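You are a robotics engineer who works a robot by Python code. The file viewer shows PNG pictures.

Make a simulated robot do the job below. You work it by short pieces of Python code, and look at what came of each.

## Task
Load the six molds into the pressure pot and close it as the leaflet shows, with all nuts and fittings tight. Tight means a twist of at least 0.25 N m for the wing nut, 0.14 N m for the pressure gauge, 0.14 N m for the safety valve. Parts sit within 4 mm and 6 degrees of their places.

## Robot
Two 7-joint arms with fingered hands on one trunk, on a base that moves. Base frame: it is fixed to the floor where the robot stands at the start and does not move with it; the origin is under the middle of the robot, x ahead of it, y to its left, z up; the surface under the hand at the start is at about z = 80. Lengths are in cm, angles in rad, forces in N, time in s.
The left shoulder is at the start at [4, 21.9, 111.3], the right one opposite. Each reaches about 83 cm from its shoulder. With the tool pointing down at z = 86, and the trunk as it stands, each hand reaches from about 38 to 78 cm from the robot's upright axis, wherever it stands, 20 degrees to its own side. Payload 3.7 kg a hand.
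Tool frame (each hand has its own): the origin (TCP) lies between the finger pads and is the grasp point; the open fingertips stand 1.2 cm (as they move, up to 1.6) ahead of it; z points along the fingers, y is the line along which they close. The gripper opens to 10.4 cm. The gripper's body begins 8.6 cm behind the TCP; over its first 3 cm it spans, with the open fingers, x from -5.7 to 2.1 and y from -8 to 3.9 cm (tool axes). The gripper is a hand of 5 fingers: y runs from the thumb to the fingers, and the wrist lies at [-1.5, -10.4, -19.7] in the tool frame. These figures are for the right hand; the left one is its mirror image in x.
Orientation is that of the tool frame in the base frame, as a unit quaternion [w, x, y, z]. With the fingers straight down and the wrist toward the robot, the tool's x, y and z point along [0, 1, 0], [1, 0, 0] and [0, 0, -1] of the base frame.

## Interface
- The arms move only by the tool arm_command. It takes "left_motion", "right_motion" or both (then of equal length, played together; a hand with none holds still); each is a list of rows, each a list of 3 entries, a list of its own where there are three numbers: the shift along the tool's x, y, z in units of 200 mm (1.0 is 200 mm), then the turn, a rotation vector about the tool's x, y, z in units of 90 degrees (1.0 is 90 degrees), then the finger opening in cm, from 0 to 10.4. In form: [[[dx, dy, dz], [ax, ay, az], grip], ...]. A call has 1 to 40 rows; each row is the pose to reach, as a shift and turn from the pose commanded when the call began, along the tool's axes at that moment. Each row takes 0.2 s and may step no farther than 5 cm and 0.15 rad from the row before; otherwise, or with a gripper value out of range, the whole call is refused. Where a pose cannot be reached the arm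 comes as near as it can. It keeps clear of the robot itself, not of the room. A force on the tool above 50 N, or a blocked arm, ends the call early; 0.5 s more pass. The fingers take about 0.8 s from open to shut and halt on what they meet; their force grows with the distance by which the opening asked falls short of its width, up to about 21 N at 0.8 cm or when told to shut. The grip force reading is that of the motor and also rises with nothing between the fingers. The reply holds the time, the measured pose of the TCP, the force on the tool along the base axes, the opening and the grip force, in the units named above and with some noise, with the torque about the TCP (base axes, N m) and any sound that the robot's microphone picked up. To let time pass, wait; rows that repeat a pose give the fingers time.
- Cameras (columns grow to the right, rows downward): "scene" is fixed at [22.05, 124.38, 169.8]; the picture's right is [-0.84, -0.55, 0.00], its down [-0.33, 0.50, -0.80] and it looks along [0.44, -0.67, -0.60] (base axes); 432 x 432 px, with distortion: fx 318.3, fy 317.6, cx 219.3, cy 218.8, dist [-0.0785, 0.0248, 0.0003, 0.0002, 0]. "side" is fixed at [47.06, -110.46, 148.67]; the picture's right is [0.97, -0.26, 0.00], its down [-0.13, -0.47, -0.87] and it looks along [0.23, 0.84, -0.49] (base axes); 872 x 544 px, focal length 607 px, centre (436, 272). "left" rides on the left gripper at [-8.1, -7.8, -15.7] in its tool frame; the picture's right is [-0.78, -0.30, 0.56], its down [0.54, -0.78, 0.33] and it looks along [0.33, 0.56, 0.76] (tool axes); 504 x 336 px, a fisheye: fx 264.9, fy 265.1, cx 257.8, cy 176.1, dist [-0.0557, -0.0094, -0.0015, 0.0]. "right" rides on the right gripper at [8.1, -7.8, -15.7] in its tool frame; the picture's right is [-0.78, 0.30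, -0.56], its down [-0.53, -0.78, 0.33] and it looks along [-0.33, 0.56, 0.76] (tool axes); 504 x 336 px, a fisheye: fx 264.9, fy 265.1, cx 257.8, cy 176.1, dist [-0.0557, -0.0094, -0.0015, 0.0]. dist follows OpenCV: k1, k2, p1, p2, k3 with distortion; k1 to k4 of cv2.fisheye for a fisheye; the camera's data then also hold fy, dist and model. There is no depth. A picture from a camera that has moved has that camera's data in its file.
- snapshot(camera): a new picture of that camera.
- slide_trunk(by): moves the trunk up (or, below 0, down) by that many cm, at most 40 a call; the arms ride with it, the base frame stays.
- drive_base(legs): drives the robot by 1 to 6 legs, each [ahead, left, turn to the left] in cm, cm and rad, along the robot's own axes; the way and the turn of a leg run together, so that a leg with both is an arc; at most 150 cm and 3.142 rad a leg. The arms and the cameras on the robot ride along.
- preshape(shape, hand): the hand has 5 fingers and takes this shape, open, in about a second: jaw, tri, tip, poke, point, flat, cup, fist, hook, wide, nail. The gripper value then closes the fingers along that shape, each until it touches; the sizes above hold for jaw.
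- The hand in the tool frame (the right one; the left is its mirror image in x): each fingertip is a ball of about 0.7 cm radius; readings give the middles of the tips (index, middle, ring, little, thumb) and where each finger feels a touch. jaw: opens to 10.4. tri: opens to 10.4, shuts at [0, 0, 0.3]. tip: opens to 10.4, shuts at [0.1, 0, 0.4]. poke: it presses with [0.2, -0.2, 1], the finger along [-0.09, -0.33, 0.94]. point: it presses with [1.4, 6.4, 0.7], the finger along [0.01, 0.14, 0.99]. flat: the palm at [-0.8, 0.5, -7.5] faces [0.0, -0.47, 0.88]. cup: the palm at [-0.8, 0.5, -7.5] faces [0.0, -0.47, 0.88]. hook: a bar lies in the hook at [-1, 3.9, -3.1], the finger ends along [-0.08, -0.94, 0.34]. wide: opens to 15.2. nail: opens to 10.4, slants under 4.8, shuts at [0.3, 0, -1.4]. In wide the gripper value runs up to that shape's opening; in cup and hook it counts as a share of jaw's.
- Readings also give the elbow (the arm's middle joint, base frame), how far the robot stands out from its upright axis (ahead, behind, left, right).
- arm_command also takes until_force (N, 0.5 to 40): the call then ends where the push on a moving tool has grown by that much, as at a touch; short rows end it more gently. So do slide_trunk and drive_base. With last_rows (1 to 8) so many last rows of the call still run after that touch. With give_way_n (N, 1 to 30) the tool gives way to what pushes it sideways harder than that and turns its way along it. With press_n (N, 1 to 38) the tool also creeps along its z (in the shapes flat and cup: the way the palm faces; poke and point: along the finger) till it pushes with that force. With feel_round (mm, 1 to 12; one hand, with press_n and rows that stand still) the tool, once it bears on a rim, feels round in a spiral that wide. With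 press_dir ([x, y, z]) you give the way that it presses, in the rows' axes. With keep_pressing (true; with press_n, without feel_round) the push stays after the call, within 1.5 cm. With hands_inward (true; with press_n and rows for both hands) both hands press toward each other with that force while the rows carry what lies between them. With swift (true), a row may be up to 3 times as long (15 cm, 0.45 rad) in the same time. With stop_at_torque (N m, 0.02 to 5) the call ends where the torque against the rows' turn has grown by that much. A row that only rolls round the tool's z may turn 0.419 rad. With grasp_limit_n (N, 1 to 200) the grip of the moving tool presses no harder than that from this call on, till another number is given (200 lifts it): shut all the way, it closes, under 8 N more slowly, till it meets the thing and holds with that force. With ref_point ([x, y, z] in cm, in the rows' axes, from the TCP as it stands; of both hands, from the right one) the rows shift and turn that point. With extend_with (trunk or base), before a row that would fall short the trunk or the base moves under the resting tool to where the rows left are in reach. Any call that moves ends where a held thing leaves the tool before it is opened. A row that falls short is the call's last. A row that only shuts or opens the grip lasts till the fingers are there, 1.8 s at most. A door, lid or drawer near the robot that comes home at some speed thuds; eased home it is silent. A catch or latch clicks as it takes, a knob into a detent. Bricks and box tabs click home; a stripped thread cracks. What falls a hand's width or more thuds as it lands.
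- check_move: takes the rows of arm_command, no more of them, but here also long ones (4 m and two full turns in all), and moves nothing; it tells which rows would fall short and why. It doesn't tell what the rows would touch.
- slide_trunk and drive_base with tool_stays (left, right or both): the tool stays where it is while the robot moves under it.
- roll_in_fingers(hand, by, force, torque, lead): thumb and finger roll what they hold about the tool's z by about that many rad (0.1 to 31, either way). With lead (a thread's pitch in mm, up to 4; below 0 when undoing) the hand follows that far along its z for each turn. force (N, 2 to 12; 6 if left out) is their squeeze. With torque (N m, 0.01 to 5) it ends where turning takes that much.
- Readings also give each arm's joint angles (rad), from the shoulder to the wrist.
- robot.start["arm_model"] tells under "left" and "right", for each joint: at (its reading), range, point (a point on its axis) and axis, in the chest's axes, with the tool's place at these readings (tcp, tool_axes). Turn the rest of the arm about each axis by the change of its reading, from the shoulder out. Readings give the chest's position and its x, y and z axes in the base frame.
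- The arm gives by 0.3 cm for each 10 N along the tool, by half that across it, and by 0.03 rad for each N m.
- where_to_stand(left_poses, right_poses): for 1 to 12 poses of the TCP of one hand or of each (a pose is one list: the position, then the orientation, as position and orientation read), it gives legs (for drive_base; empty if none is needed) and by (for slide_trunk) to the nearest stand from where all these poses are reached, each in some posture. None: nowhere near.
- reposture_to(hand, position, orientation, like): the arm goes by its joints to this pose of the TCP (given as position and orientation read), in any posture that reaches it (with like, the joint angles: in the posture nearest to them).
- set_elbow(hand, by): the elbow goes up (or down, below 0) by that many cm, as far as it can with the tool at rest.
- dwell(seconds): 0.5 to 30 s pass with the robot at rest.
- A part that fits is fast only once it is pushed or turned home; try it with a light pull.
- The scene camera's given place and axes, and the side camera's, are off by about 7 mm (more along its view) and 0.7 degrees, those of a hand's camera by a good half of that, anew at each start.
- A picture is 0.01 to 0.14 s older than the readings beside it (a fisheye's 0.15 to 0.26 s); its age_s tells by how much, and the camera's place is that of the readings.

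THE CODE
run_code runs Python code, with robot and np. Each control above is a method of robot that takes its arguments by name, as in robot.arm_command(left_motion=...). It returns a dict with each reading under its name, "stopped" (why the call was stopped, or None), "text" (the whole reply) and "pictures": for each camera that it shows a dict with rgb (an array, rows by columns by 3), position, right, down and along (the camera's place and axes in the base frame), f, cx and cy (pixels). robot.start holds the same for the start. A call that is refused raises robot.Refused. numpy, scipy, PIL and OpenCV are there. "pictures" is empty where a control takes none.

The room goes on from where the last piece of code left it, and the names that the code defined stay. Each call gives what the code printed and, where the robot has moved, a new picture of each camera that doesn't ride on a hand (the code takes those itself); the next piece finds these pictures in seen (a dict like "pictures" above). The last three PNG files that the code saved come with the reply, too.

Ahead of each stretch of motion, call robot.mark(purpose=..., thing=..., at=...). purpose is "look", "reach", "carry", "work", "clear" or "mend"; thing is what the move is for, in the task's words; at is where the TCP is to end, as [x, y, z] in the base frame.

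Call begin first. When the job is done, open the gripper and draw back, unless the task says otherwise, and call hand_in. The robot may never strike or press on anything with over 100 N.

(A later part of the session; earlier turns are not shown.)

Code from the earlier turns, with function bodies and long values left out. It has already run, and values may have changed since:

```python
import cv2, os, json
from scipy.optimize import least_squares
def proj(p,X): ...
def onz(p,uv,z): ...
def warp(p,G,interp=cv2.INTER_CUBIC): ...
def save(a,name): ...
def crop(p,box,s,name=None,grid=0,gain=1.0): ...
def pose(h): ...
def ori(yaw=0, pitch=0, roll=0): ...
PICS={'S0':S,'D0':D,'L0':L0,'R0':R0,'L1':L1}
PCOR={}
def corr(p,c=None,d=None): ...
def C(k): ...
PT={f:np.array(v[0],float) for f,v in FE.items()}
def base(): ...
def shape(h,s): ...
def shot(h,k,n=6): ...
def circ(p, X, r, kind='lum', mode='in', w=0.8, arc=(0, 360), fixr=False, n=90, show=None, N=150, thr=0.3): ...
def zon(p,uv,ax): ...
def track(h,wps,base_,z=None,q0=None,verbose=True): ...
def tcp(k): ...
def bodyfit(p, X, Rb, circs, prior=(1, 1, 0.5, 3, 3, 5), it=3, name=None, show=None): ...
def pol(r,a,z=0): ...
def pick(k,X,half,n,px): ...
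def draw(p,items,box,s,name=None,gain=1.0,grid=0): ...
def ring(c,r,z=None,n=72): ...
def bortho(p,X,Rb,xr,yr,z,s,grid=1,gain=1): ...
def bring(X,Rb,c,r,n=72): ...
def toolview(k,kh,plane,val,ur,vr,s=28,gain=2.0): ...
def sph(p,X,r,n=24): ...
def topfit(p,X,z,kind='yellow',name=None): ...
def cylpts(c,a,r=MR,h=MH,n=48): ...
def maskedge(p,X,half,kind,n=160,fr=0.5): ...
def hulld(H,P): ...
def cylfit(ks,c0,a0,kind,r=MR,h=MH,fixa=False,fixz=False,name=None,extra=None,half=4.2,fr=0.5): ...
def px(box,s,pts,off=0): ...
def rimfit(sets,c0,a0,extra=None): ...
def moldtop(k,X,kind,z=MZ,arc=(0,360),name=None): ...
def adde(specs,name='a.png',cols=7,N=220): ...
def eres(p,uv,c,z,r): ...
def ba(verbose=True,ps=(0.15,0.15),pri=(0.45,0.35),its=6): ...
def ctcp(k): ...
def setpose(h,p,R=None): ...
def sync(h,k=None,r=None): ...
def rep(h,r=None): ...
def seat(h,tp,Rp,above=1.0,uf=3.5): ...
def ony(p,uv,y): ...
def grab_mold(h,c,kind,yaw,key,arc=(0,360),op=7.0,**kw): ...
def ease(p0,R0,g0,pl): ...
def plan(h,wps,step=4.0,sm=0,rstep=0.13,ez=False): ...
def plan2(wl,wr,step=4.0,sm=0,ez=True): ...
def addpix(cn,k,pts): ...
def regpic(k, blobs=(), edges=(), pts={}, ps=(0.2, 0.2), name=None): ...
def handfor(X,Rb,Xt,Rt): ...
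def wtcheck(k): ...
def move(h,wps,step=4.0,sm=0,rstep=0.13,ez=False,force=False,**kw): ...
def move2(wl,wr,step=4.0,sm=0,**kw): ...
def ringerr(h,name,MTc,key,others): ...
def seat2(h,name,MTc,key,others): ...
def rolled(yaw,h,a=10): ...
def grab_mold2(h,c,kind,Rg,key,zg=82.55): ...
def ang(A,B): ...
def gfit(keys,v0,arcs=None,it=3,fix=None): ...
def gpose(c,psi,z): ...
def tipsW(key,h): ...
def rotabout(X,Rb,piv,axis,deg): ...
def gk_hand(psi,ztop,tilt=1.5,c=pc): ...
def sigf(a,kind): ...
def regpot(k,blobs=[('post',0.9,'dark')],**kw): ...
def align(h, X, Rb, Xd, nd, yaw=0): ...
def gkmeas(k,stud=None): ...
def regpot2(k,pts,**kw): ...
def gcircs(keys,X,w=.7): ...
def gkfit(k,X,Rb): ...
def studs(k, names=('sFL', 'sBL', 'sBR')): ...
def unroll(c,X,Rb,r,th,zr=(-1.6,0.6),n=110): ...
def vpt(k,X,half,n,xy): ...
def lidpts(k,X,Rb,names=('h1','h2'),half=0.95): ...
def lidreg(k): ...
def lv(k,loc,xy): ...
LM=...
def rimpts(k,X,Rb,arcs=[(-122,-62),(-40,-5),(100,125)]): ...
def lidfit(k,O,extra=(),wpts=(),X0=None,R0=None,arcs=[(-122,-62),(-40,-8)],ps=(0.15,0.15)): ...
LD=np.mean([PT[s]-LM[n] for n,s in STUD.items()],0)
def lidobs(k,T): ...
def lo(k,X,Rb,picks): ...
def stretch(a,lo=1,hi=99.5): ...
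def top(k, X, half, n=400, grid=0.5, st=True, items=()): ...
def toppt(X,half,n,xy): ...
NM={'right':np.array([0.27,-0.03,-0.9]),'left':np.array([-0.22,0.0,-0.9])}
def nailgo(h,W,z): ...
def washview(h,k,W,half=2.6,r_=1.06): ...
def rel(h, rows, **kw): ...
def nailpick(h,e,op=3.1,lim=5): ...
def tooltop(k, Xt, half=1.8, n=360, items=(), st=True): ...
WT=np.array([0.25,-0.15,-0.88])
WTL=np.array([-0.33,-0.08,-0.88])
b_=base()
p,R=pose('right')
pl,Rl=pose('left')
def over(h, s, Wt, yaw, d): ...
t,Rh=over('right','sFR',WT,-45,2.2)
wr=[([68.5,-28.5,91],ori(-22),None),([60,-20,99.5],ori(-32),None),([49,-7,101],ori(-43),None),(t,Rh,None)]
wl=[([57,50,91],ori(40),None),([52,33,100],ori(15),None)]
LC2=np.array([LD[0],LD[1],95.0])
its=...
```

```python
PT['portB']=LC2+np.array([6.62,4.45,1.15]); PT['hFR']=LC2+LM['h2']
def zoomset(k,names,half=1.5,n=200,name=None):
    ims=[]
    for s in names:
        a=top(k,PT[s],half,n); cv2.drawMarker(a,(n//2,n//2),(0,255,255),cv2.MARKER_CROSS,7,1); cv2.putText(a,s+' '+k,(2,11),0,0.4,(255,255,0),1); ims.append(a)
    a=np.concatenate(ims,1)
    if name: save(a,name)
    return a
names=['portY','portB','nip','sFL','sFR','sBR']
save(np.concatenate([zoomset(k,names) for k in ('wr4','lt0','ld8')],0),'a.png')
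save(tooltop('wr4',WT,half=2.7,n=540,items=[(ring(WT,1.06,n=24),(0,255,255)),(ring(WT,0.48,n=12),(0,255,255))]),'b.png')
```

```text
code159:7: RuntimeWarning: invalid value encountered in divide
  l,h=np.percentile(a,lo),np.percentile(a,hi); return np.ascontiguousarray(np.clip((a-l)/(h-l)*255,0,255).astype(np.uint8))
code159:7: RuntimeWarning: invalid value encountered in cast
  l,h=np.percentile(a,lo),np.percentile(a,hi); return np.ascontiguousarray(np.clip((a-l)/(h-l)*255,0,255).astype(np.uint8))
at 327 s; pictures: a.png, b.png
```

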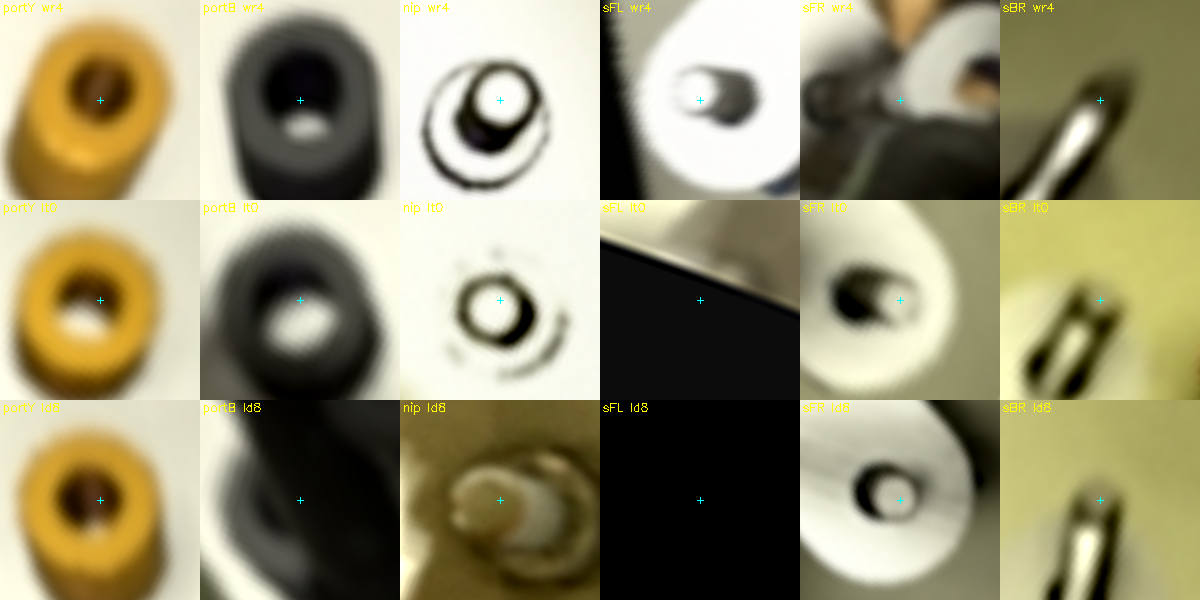

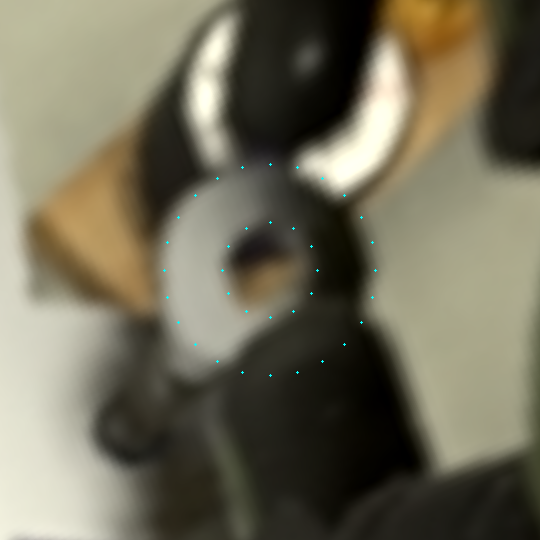

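```python
def zp(k,s,xy,half=1.5,n=200): return proj(C(k),toppt(PT[s],half,n,xy))
pts={'portY':(102,90),'portB':(103,87),'nip':(103,96),'sFL':(97,91),'sBR':(107,90)}
pts={s:zp('wr4',s,xy) for s,xy in pts.items()}
pt,Rt=regpic('wr4',pts=pts,ps=(0.2,0.15))
WT=np.array([0.28,-0.14,-0.88]); w=pt+Rt@WT; e=PT['sFR']-w; print(e)
dz=e[2]+0.22+0.3
r=rel('right',[([e[0]*.7,e[1]*.7,dz*.5],0,0),([e[0],e[1],dz*.85],0,0),([e[0],e[1],dz],0,0),([e[0],e[1],dz],0,0),([e[0],e[1],dz],0,0)])
shot('right','wr5',10); PCOR['wr5']=PCOR['wr4'].copy()
save(zoomset('wr5',names),'a.png')
pt,Rt=ctcp('wr5'); c=C('wr5'); s_=Rt.T@(PT['sFR']-pt); print(s_)
cp=Rt.T@(c['position']-pt); sp=cp+(s_-cp)*(WT[2]-cp[2])/(s_[2]-cp[2])
save(tooltop('wr5',WT,half=2.7,n=540,items=[(ring(WT,1.06,n=24),(0,255,255)),(ring(WT,0.48,n=12),(0,255,255)),(ring(sp,0.36,n=12),(255,0,255))]),'b.png')
```

```text
wr4 pcor [-0.03, 0.09, 0.02, -0.05, 0.0, 0.12] {'portY': 0.6, 'portB': 0.4, 'nip': 1.1, 'sFL': 0.8, 'sBR': 0.1} true tcp [46.22, -3.26, 97.9]
[-0.1133391  -0.36616525 -2.1315642 ]
right p [45.98, -3.8, 96.37] ypr [-45.2, 0.3, 0.0] F [0.0, 0.6, 0.3] T [0.01, 0.01, -0.02] w 1.46 gf 5.0 q [2.22, 0.41, -1.92, 2.4, -1.52, 1.68, -0.51]
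      {'left_touch': [[-0.18, 0.95, -0.78], None, None, None, [-0.31, -1.23, -0.69]], 'right_mean force': [0.02, 0.17, -0.22], 'right_touch': [[0.0, 0.84, -0.73], None, None, None, [0.13, -1.03, -0.73]]}
[ 0.45995183 -0.0660278  -0.41050311]
at 329 s; pictures: scene, side, a.png, b.png
```

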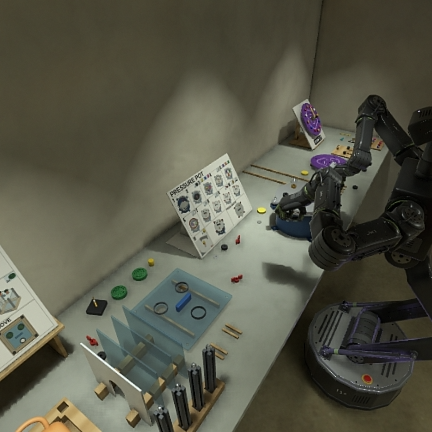

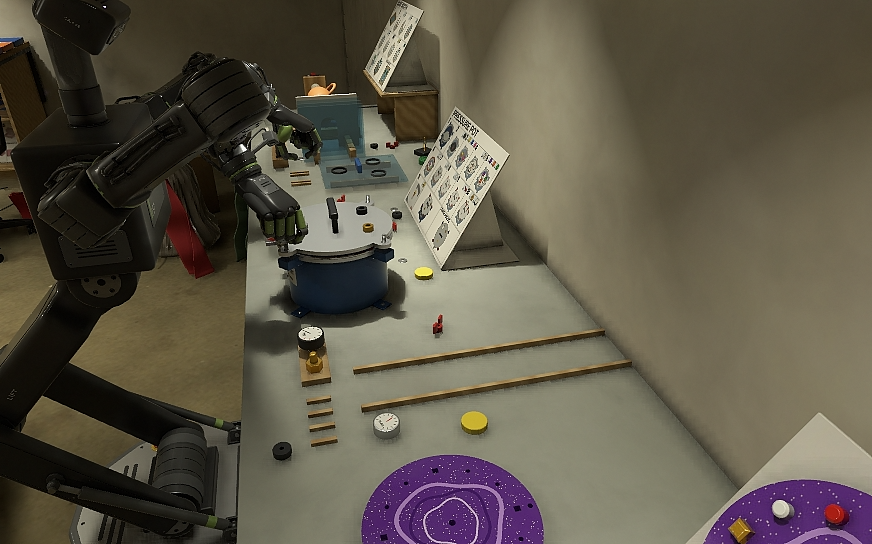

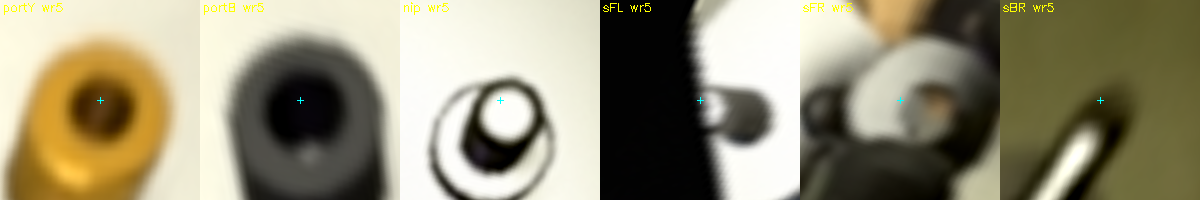

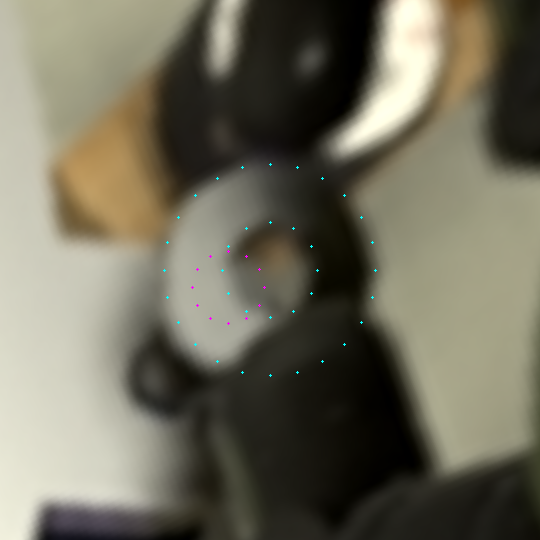

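```python
def regpick(k,picks,ps=(0.2,0.15)):
    pts={s:zp(k,s,xy) for s,xy in picks.items()}; return regpic(k,pts=pts,ps=ps)
def ringview(k,s,Wt,name='b.png',ro=1.06,ri=0.47):
    pt,Rt=ctcp(k); c=C(k); cp=Rt.T@(c['position']-pt)
    def pr(X): s_=(np.atleast_2d(X)-pt)@Rt; return cp+(s_-cp)*((Wt[2]-cp[2])/(s_[:,2:]-cp[2]))
    b=PT[s].copy(); b[2]=95.0
    save(tooltop(k,Wt,half=2.7,n=540,items=[(ring(Wt,ro,n=24),(0,255,255)),(ring(Wt,ri,n=12),(0,255,255)),(pr(ring(PT[s],0.36,n=12)),(255,0,255)),(pr(ring(b,0.42,n=12)),(255,255,0))]),name)
    e=PT[s]-(pt+Rt@Wt); print('stud minus ring centre',np.round(e,2)); return e
regpick('wr5',{'portY':(102,109),'portB':(104,108),'nip':(109,112),'sBR':(110,108)})
e=ringview('wr5','sFR',WT)
```

```text
wr5 pcor [-0.22, -0.05, 0.02, 0.01, -0.02, -0.02] {'portY': 1.1, 'portB': 0.4, 'nip': 0.4, 'sBR': 0.5} true tcp [46.1, -3.57, 96.18]
stud minus ring centre [ 0.01 -0.05 -0.41]
at 329 s; pictures: b.png
```

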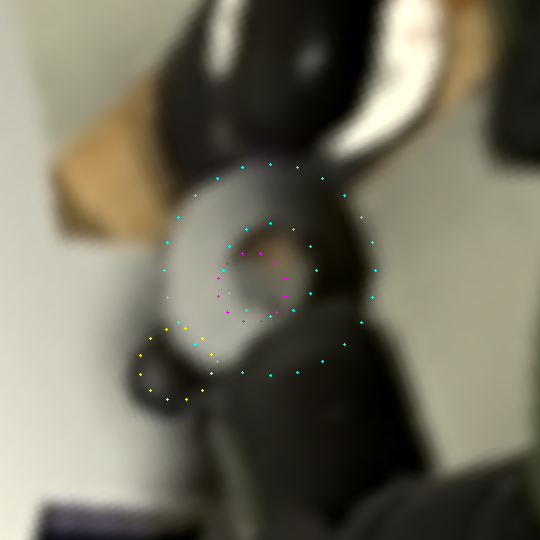

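```python
rows=[([0,0.03,-z],0,0) for z in (0.15,0.3,0.45,0.6,0.8,1.05,1.3,1.55,1.75,1.85,1.85)]
r=rel('right',rows,until_force=2.5)
shot('right','wr6',8); PCOR['wr6']=PCOR['wr5'].copy()
e=ringview('wr6','sFR',WT)
```

```text
right p [45.97, -3.84, 96.17] ypr [-45.2, 0.3, 0.1] F [-0.3, 1.0, 0.8] T [0.0, 0.02, -0.01] w 1.48 gf 4.9 q [2.21, 0.41, -1.92, 2.4, -1.53, 1.68, -0.5]
     stopped in row 4 (right hand): the force on the tool changed by as much as was asked; the commanded pose now lies on the row's line, as far along as the tool go {'left_touch': [[-0.21, 1.01, -0.75], None, None, None, [-0.29, -1.21, -0.85]], 'right_touch': [[0.0, 0.87, -0.81], None, None, None, [0.17, -1.07, -0.86]]}
stud minus ring centre [-0.05 -0.02 -0.27]
at 331 s; pictures: scene, side, b.png
```

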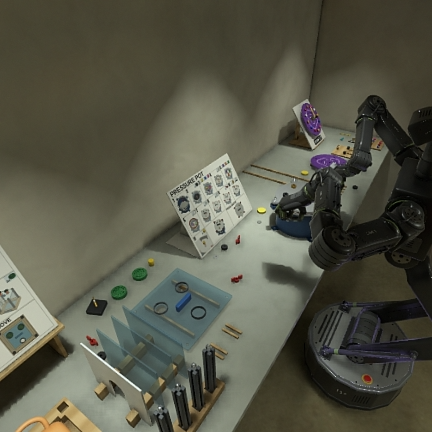

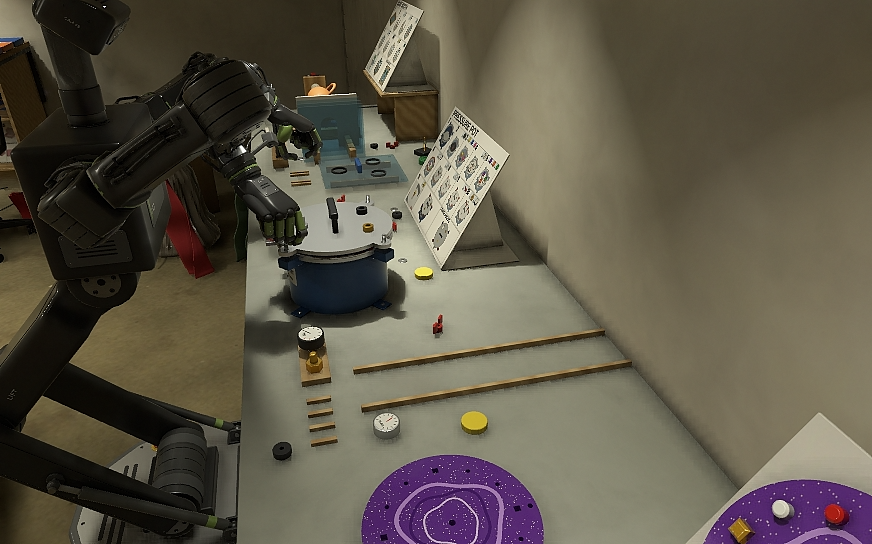

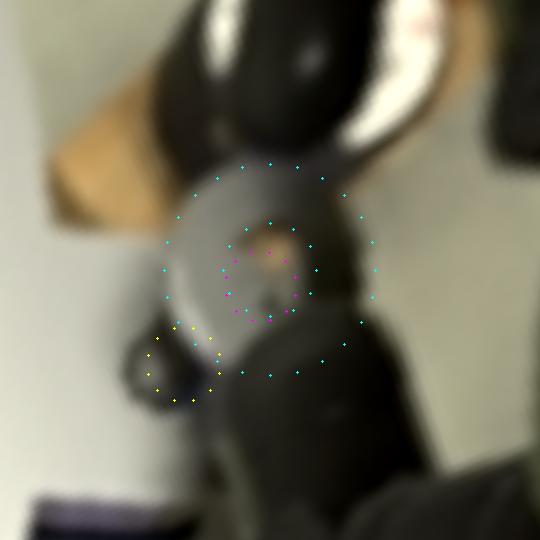

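```python
d=[0.05,0.17]
rows=[([d[0]*.5,d[1]*.5,0.06],0,0),([d[0],d[1],0.04],0,0)]+[([d[0],d[1],-z],0,0) for z in (0.05,0.18,0.32,0.46,0.65,0.9,1.15,1.4,1.6,1.7,1.7)]
r=rel('right',rows,until_force=2.5)
shot('right','wr7',8); PCOR['wr7']=PCOR['wr5'].copy()
e=ringview('wr7','sFR',WT)
```

```text
right p [45.93, -3.72, 95.4] ypr [-45.1, 0.3, 0.1] F [0.5, -0.3, 0.6] T [0.01, -0.02, -0.01] w 1.47 gf 3.4 q [2.2, 0.4, -1.94, 2.4, -1.55, 1.67, -0.48]
     stopped in row 9 (right hand): the force on the tool changed by as much as was asked; the commanded pose now lies on the row's line, as far along as the tool go {'left_touch': [[-0.2, 0.93, -0.75], None, None, None, [-0.29, -1.16, -0.85]], 'right_touch': [[0.09, 0.91, -0.83], None, None, None, [0.1, -1.04, -0.8]]}
stud minus ring centre [ 0.04 -0.07  0.52]
at 333 s; pictures: scene, side, b.png
```

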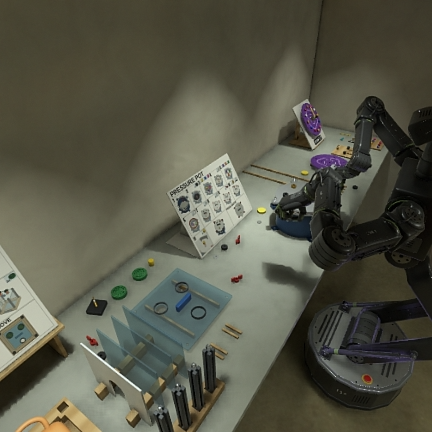

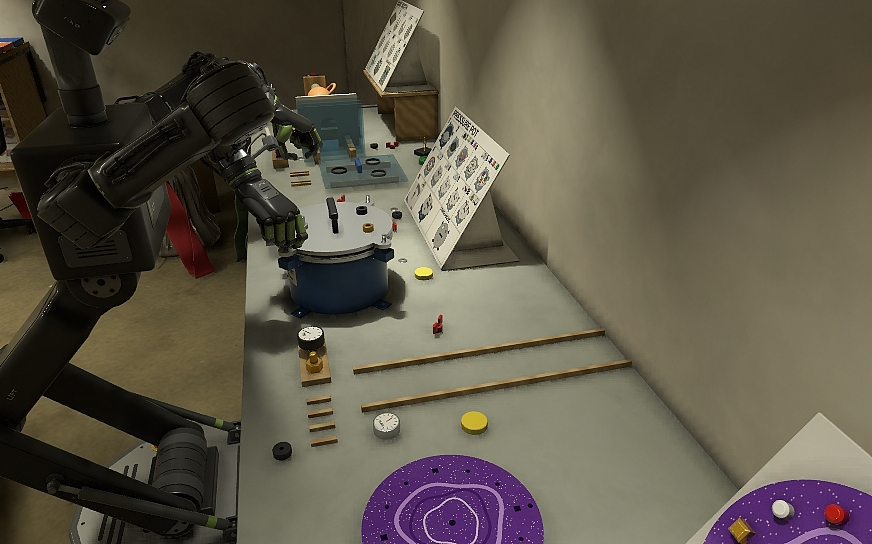

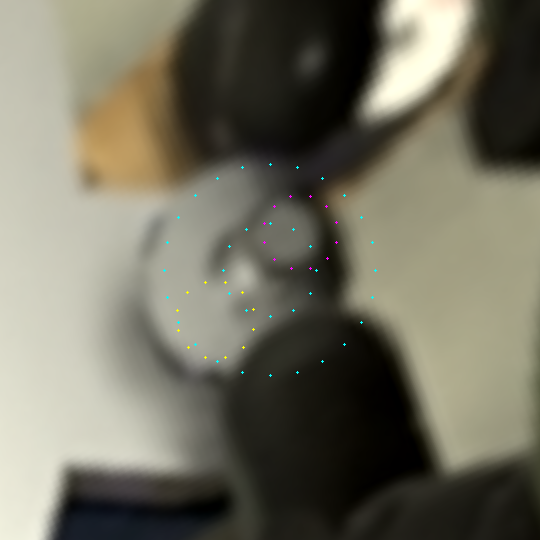

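```python
rows=[([0.08,0.08,-0.2],0,0),([0.1,0.1,-0.5],0,0),([0.1,0.1,-0.8],0,0)]
r=rel('right',rows,until_force=3)
robot.mark(purpose='clear',thing='washer',at=[48.0,-7.0,101.0])
r=rel('right',[([0,0,0],0,3.0),([0,0,0.8],0,3.2),([0,0,2.2],0,3.2),([0,0,3.2],0,3.2),([0,0,3.5],0,3.2),([0,0,3.5],0,3.2)])
shot('right','wr8',8); shot('side','wr8s',8)
save(np.concatenate([top('wr8',PT['hFR']+[0,0,.2],2.5,500),crop(PICS['wr8s'],(260,220,310,270),10,None,gain=1.2)],1),'a.png')
```

```text
right p [46.0, -3.73, 94.58] ypr [-45.1, 0.4, 0.1] F [-1.5, -2.7, 1.0] T [0.01, 0.01, -0.02] w 1.46 gf 5.2 q [2.18, 0.39, -1.95, 2.4, -1.57, 1.67, -0.47]
      {'left_touch': [[-0.15, 0.98, -0.64], None, None, None, [-0.27, -1.24, -0.79]], 'right_touch': [[0.16, 0.94, -0.75], None, None, None, [0.01, -1.12, -0.78]]}
right p [46.0, -3.67, 98.13] ypr [-45.1, 0.3, 0.1] F [0.3, 0.5, 0.4] T [0.0, -0.01, -0.01] w 3.18 gf 0.0 q [2.24, 0.42, -1.88, 2.38, -1.48, 1.7, -0.55]
      {'left_touch': [[-0.24, 1.01, -0.69], None, None, None, [-0.23, -1.22, -0.75]]}
at 336 s; pictures: scene, side, a.png
```

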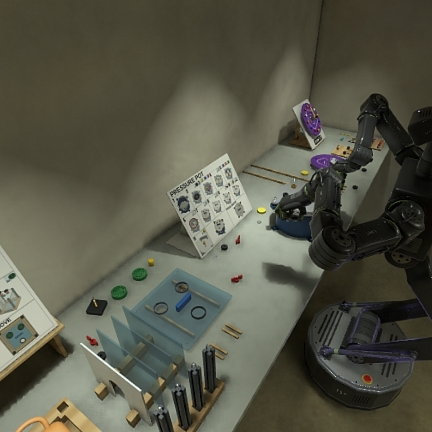

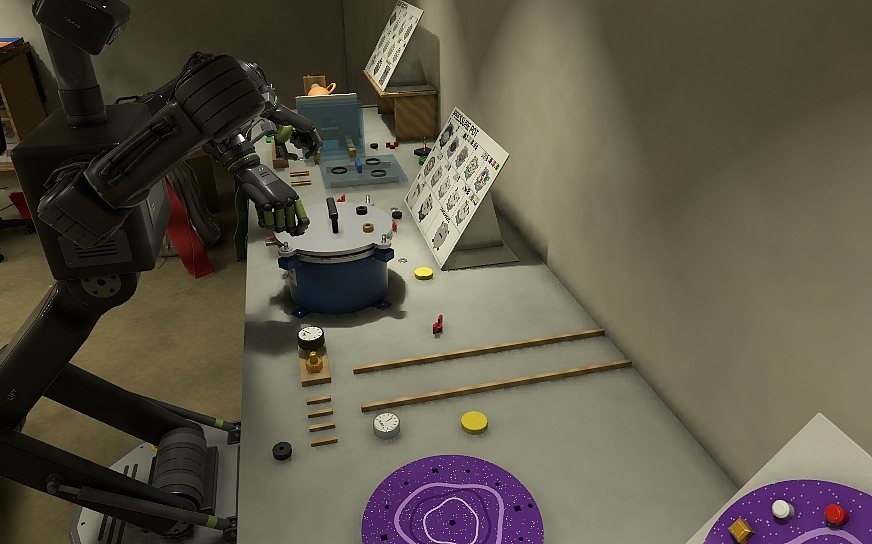

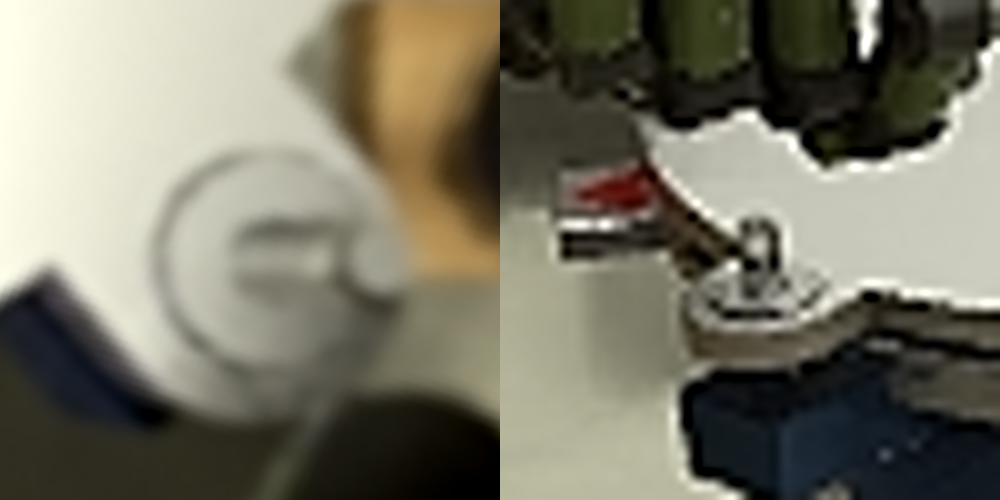

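```python
t,Rh=over('left','sFL',WTL,-5,2.4)
robot.mark(purpose='carry',thing='washer',at=[float(t[0]),float(t[1]),94.4])
wr=[([49,-8,101],ori(-43),3.2),([60,-20,101],ori(-35),3.2),([68,-25,96],ori(-25),3.2)]
wl=[([51.5,30,100.5],ori(12),None),([47.5,18,101],ori(-2),None),(t,Rh,None)]
r=move2(wl,wr,step=4,sm=2)
shot('left','wl4',8)
its=[(ring(LC2,12.05,n=100),(0,255,255))]+[(LC2+LM[n],(255,0,255)) for n in LM]+[(PT[s],(0,255,0)) for s in ('sBR','sFR','sFL','sBL')]
draw(C('wl4'),its,np.array((164,0,504,300)),3,'b.png')
names=['portY','portB','nip','sFL','sFR','sBR','sBL']
save(zoomset('wl4',names,n=180),'a.png')
```

```text
left p [46.58, 14.76, 98.33] ypr [-5.0, 0.2, -0.0] F [0.7, 0.0, -0.8] T [0.0, -0.02, 0.02] w 1.56 gf 2.8 q [1.92, 0.54, -1.55, 2.46, 1.29, -1.64, 1.84]
right p [68.04, -24.96, 95.97] ypr [-24.9, -0.1, 0.0] F [-0.3, -1.2, -1.0] T [0.03, -0.01, 0.01] w 3.18 gf 0.0 q [2.08, 0.98, -2.1, 1.75, -1.93, 1.19, -1.87]
      {'left_touch': [[-0.2, 0.98, -0.8], None, None, None, [-0.31, -1.24, -0.78]]}
at 340 s; pictures: scene, side, b.png, a.png
```

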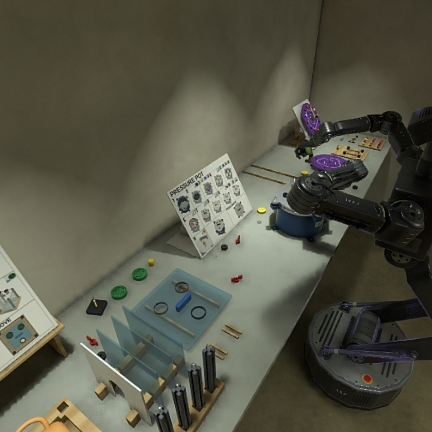

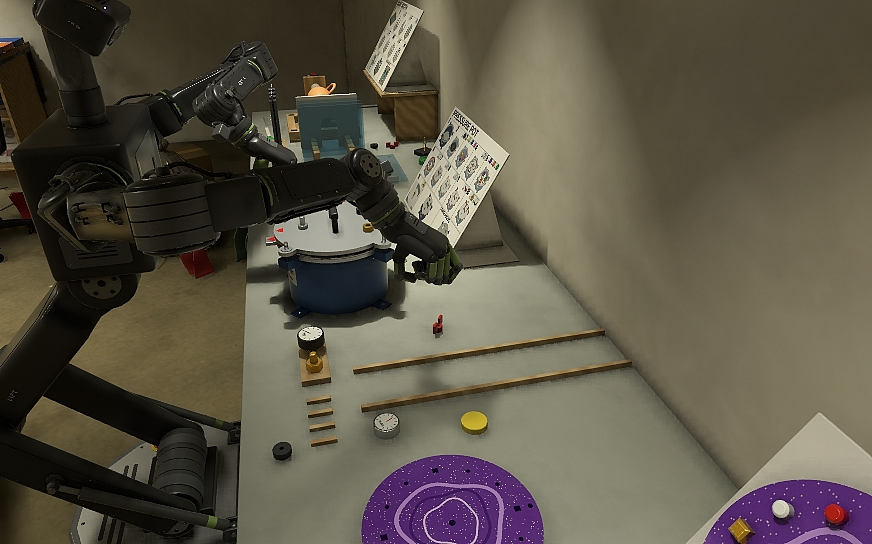

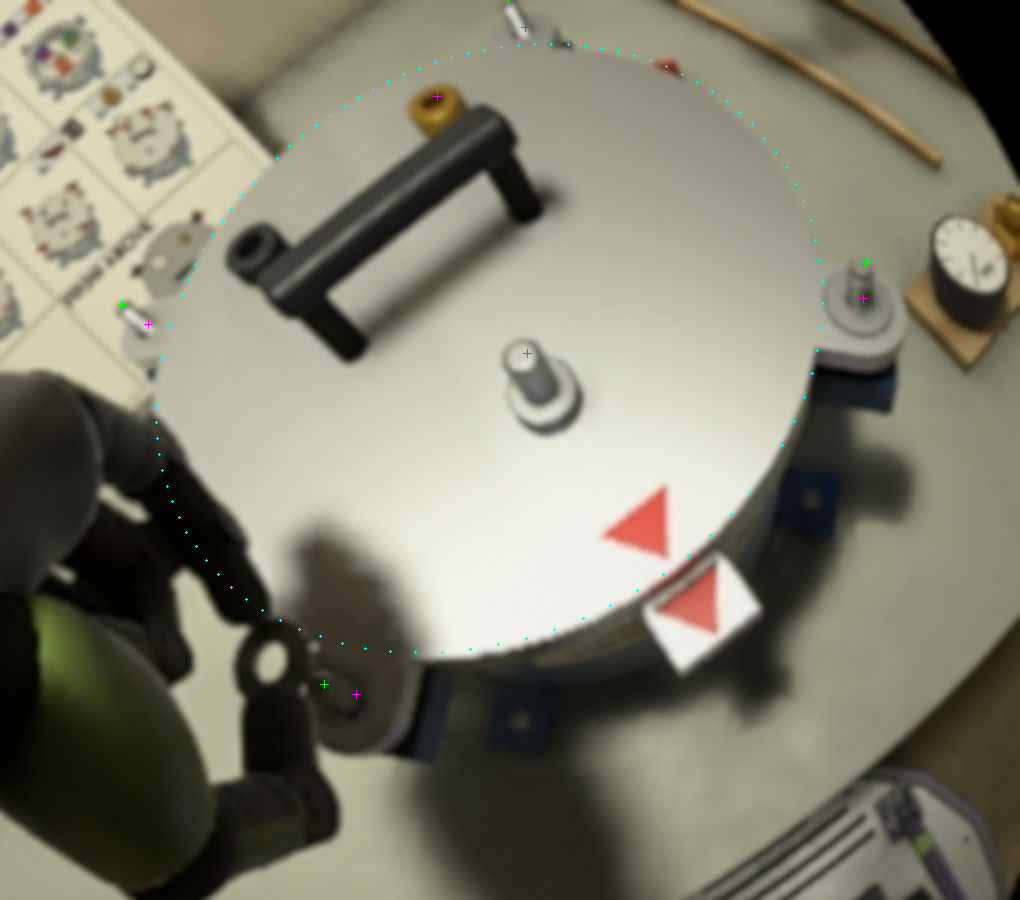

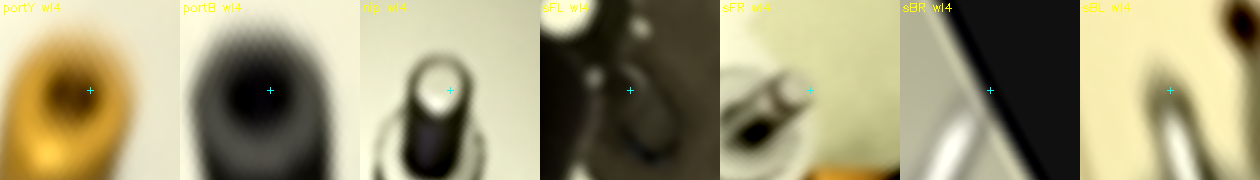

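```python
LOBS={}
def addp(k,picks,n=200,half=1.5,clear=False):
    sv=PCOR.pop(k,None) if clear else None
    for s,xy in picks.items(): LOBS[s,k]=zp(k,s,xy,half,n)
    if sv is not None: PCOR[k]=sv
addp('wr4',{'portY':(102,90),'portB':(103,87),'nip':(103,96),'sFL':(97,91),'sBR':(107,90)},clear=True)
sv=PCOR['wr5'].copy(); PCOR['wr5']=PCOR['wr4'].copy(); addp('wr5',{'portY':(102,109),'portB':(104,108),'nip':(109,112),'sBR':(110,108)}); PCOR['wr5']=sv
addp('lt0',{'portY':(89,99),'portB':(94,105),'nip':(93,110),'sFR':(97,102),'sBR':(97,100)})
addp('ld8',{'portY':(88,99),'nip':(90,103),'sFR':(94,96),'sBR':(97,95)})
addp('wl4',{'portY':(72,92),'portB':(80,95),'nip':(79,89),'sFR':(75,90),'sBL':(87,88)},n=180)
for k,box,P_ in [('gk10',(110,60),[(180,700),(243,12),(792,246)]),('gk8',(130,30),[(319,668),(298,25),(814,319)])]:
    for s,uv in zip(['sFL','sBL','sBR'],px(box,4,P_)): LOBS[s,k]=uv
LF=['portY','portB','nip','sFL','sFR','sBR','sBL']; PT0={s:PT[s].copy() for s in LF}
RIM={}
def addrim(k,arcs,mode='in'):
    d=circ(C(k),LC2,12.05,'lum',mode,w=.6,arc=arcs,fixr=True,n=70); e=d['E'][np.abs(np.linalg.norm(d['E']-d['X'][:2],axis=1)-12.05)<0.08]; RIM[k]=proj(C(k),np.c_[e,np.full(len(e),95.0)]); print(k,len(e),np.round(d['X']-LC2,2))
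addrim('wr4',[(-118,-62),(-35,35),(140,165)]); addrim('wr5',[(-118,-62),(-35,35),(140,165)]); addrim('lt0',[(-122,-62),(-40,35),(190,210)]); addrim('ld8',[(-122,-62),(-40,-8)]); addrim('wl4',[(-122,-62),(-40,-5)])
def lba():
    global LC2
    ks=sorted({k for s,k in LOBS}); x0=np.concatenate([PT[s] for s in LF]+[LC2]+[PCOR.get(k,np.zeros(6)) for k in ks]); nf=3*len(LF)
    def f(x,split=False):
        P={s:x[3*i:3*i+3] for i,s in enumerate(LF)}; L=x[nf:nf+3]; out=[]; lab=[]
        for j,k in enumerate(ks):
            d=x[nf+3+6*j:nf+9+6*j]; q=corr(PICS[k],d=d)
            for (s,kk),uv in LOBS.items():
                if kk==k: out.append((proj(q,P[s])-uv)/(0.5 if s in('sBL','sBR') else 0.3)); lab.append((s,k))
            if k in RIM: out.append((np.linalg.norm(onz(q,RIM[k],L[2])[:,:2]-L[:2],axis=1)-12.06)/0.08); lab.append(('rim',k))
            out.append(d/np.array([.15,.15,.15,.15,.15,.15])); lab.append(('p',k))
        out+=[(P[s]-PT0[s])/0.3 for s in LF]; zs=np.array([P[s][2] for s in LF[3:]]); out+=[(zs-zs.mean())/0.02,[(P['portY'][2]-P['portB'][2])/0.1,(L[2]-95.0)/0.1]]
        return (out,lab) if split else np.concatenate(out)
    x=least_squares(f,x0,loss='soft_l1',f_scale=2).x
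    for i,s in enumerate(LF): PT[s]=x[3*i:3*i+3].copy()
    LC2=x[nf:nf+3].copy()
    for j,k in enumerate(ks): PCOR[k]=x[nf+3+6*j:nf+9+6*j].copy()
    o,lab=f(x,True); print({s:np.round(PT[s],2).tolist() for s in LF},np.round(LC2,2)); print([(l,round(float(np.abs(e).max()),1)) for e,l in zip(o,lab) if np.abs(e).max()>1.5])
lba()
e=ringview('wl4','sFL',WTL)
```

```text
wr4 6 [-0.11  0.06  0.  ]
wr5 6 [-0.05  0.11  0.  ]
lt0 18 [-0.    0.06  0.  ]
ld8 9 [-0.08  0.08  0.  ]
wl4 7 [-0.25 -0.43  0.  ]
{'portY': [62.67, 1.0, 96.21], 'portB': [62.79, 9.96, 96.22], 'nip': [50.07, 5.71, 97.43], 'sFL': [46.53, 14.59, 96.67], 'sFR': [46.24, -3.25, 96.66], 'sBR': [64.79, -4.86, 96.66], 'sBL': [65.12, 15.65, 96.66]} [56.18  5.58 95.06]
[(('rim', 'wl4'), 7.1)]
stud minus ring centre [-0.    0.26 -2.53]
at 340 s; pictures: b.png
```

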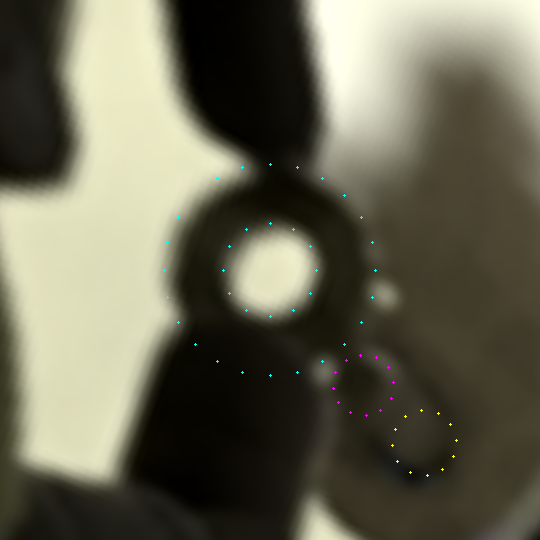

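```python
RIM.pop('wl4'); lba(); WTL=np.array([-0.31,-0.05,-0.88]); e=ringview('wl4','sFL',WTL)
def down_to(h,e,gap,g=0):
    dz=e[2]+gap
    return rel(h,[([e[0]*.7,e[1]*.7,dz*.5],0,g),([e[0],e[1],dz*.85],0,g),([e[0],e[1],dz],0,g),([e[0],e[1],dz],0,g),([e[0],e[1],dz],0,g)])
def autoreg(k,k0,feats=('portY','portB','nip','sFR','sBL','sBR','sFL'),skip=(),half=1.1):
    # carry the registration from picture k0 to k by matching patches round the known features
    PCOR[k]=PCOR.get(k0,np.zeros(6)).copy(); pts={}; n=111
    for it in range(2):
      for s in feats:
        if s in skip: continue
        def patch(kk,hf,n):
            xs=np.linspace(hf,-hf,n); G=np.stack(list(np.meshgrid(PT[s][0]+xs,PT[s][1]+xs,indexing='ij'))+[np.full((n,n),PT[s][2])],-1); return warp(C(kk),G).astype(np.float32)
        hf=half if s[0]=='p' else 0.6; m=int(hf/0.02); A=patch(k0,m*0.02,2*m+1); B=patch(k,(m+25)*0.02,2*m+51)
        if A.max(-1).min()<3 or B.max(-1).min()<3: pts.pop(s,None); continue
        M=cv2.matchTemplate(B,A,cv2.TM_CCOEFF_NORMED); i,j=np.unravel_index(M.argmax(),M.shape)
        if M.max()>0.8 and 0<i<50 and 0<j<50: pts[s]=proj(C(k),PT[s]+[-(i-25)*0.02,-(j-25)*0.02,0])
        else: pts.pop(s,None)
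      out=regpic(k,pts=pts,ps=(0.2,0.15)) if it==0 or True else None
      break
    return out
r=down_to('left',e,0.22+0.2)
shot('left','wl5',10); autoreg('wl5','wl4',skip=('sFL',)); e=ringview('wl5','sFL',WTL)
```

```text
{'portY': [62.62, 1.02, 96.26], 'portB': [62.74, 9.96, 96.27], 'nip': [50.07, 5.71, 97.46], 'sFL': [46.54, 14.57, 96.71], 'sFR': [46.24, -3.25, 96.7], 'sBR': [64.74, -4.82, 96.7], 'sBL': [65.09, 15.64, 96.7]} [56.2   5.61 95.02]
[]
stud minus ring centre [ 0.01  0.21 -2.54]
left p [46.48, 14.84, 96.18] ypr [-5.0, 0.1, 0.1] F [0.3, -0.1, -0.6] T [-0.03, -0.03, -0.03] w 1.56 gf 3.2 q [1.87, 0.54, -1.6, 2.48, 1.21, -1.64, 1.86]
      {'left_mean force': [0.01, 0.05, -0.22], 'left_touch': [[-0.25, 0.95, -0.68], None, None, None, [-0.37, -1.2, -0.81]]}
wl5 pcor [-0.01, -0.11, -0.02, -0.02, -0.0, 0.0] {'portY': 0.2, 'portB': 0.2, 'nip': 0.2, 'sFR': 0.1, 'sBL': 0.1} true tcp [46.57, 14.81, 96.22]
stud minus ring centre [ 0.05  0.07 -0.39]
at 341 s; pictures: scene, side, b.png
```

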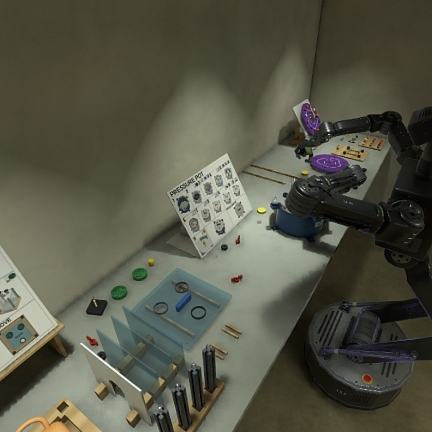

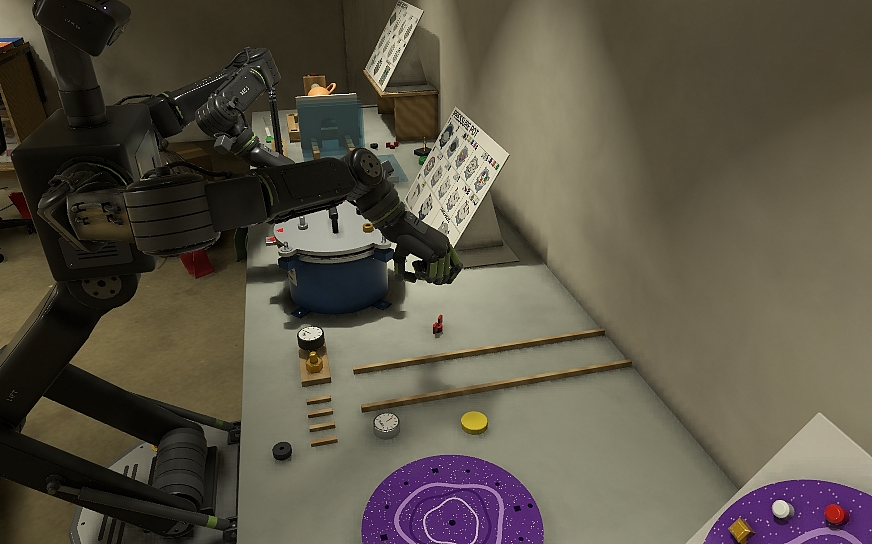

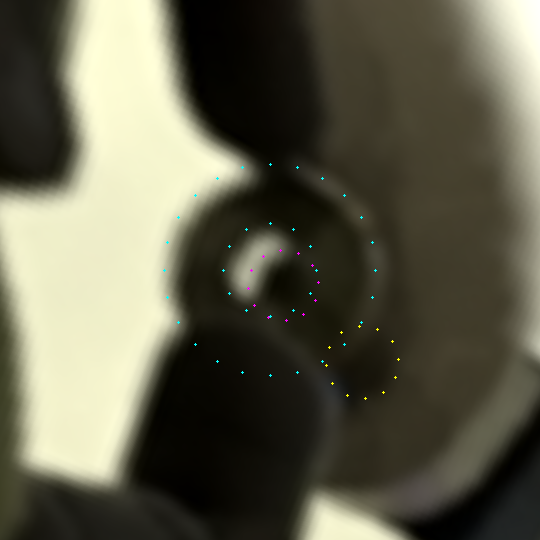

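```python
def slide(h,d,depth,uf=2.5,g=0):
    zs=[0.12,0.25,0.4,0.55,0.75]+list(np.arange(1.0,depth,0.28))+[depth,depth]
    return rel(h,[([d[0],d[1],-z],0,g) for z in zs],until_force=uf)
r=slide('left',[0.02,0.03],1.8)
shot('left','wl6',8); autoreg('wl6','wl5',skip=('sFL',)); e=ringview('wl6','sFL',WTL)
```

```text
left p [46.43, 15.1, 94.52] ypr [-5.0, 0.2, -0.0] F [1.3, -0.7, 3.0] T [0.01, -0.02, 0.0] w 1.51 gf 2.9 q [1.83, 0.54, -1.64, 2.49, 1.14, -1.63, 1.88]
      {'left_touch': [[-0.42, 1.13, -0.65], None, None, None, [-0.39, -1.09, -0.82]]}
wl6 pcor [0.04, -0.18, 0.09, 0.0, -0.03, -0.01] {'portB': 0.3, 'nip': 0.3, 'sFR': 0.1} true tcp [46.62, 15.0, 94.48]
stud minus ring centre [ 0.   -0.13  1.35]
at 343 s; pictures: scene, side, b.png
```

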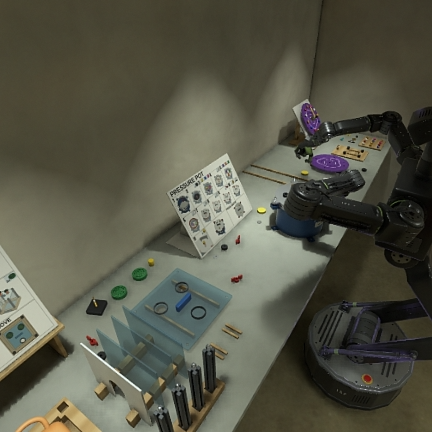

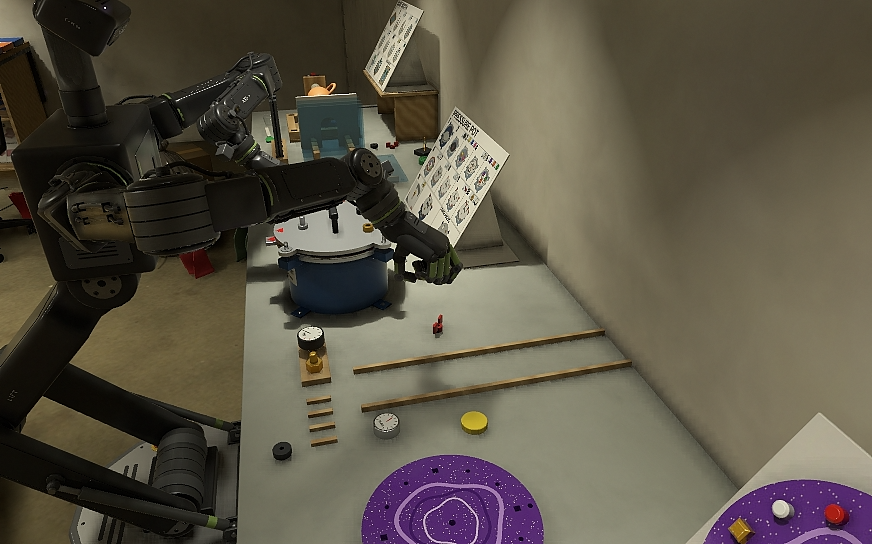

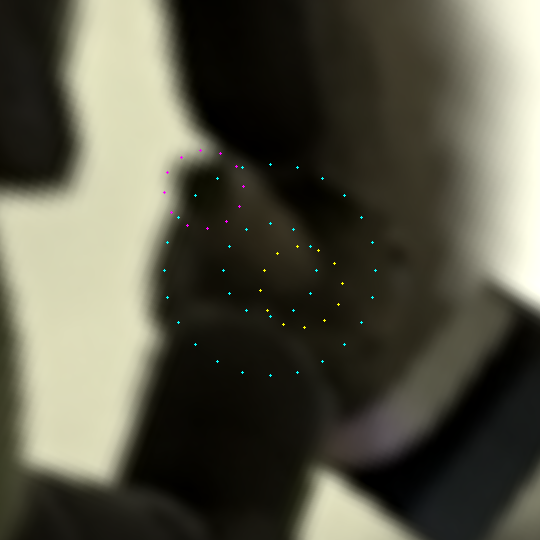

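```python
def letgo(h,g=3.1,up=3.5): return rel(h,[([0,0,0.05],0,g),([0,0,0.8],0,g),([0,0,2.2],0,g),([0,0,up-.3],0,g),([0,0,up],0,g),([0,0,up],0,g)])
robot.mark(purpose='clear',thing='washer',at=[46.5,15,98.0])
r=letgo('left'); shot('left','wl7',8)
a1=top('wl7',np.r_[PT['sFL'][:2],95.25],2.5,400)
W4=np.array([76.1,44.4,80.1]); Rh=ori(55); t=W4-Rh@NM['left']; t[2]=82.3
robot.mark(purpose='reach',thing='washer',at=[float(t[0]),float(t[1]),79.3])
r=move('left',[([49,19,101],ori(3),3.1),([63,36,99],ori(35),3.1),([73.5,43.5,90],ori(52),3.1),(t,Rh,3.1)],step=4.5,sm=2,ez=True)
a2=washview('left','wl8',W4)
save(np.concatenate([cv2.resize(a1,(520,520)),a2],1),'a.png'); crop(PICS['wl8'],(140,60,440,320),3,'b.png')
```

```text
left p [46.45, 15.06, 97.89] ypr [-4.9, 0.1, 0.0] F [0.2, 0.1, -0.2] T [-0.01, -0.01, 0.0] w 3.08 gf 0.1 q [1.92, 0.56, -1.56, 2.47, 1.28, -1.63, 1.84]
left p [75.91, 44.31, 82.19] ypr [54.9, 0.0, 0.2] F [0.5, 0.6, 0.8] T [-0.01, -0.03, 0.03] w 3.08 gf 0.1 q [1.53, 0.69, -1.8, 1.22, 0.96, -1.33, 1.66]
tips [[77.3, 46.14, 83.7], [74.63, 42.25, 83.72]] mid [76.04 44.21 80.1 ]
at 349 s; pictures: scene, side, a.png, b.png
```

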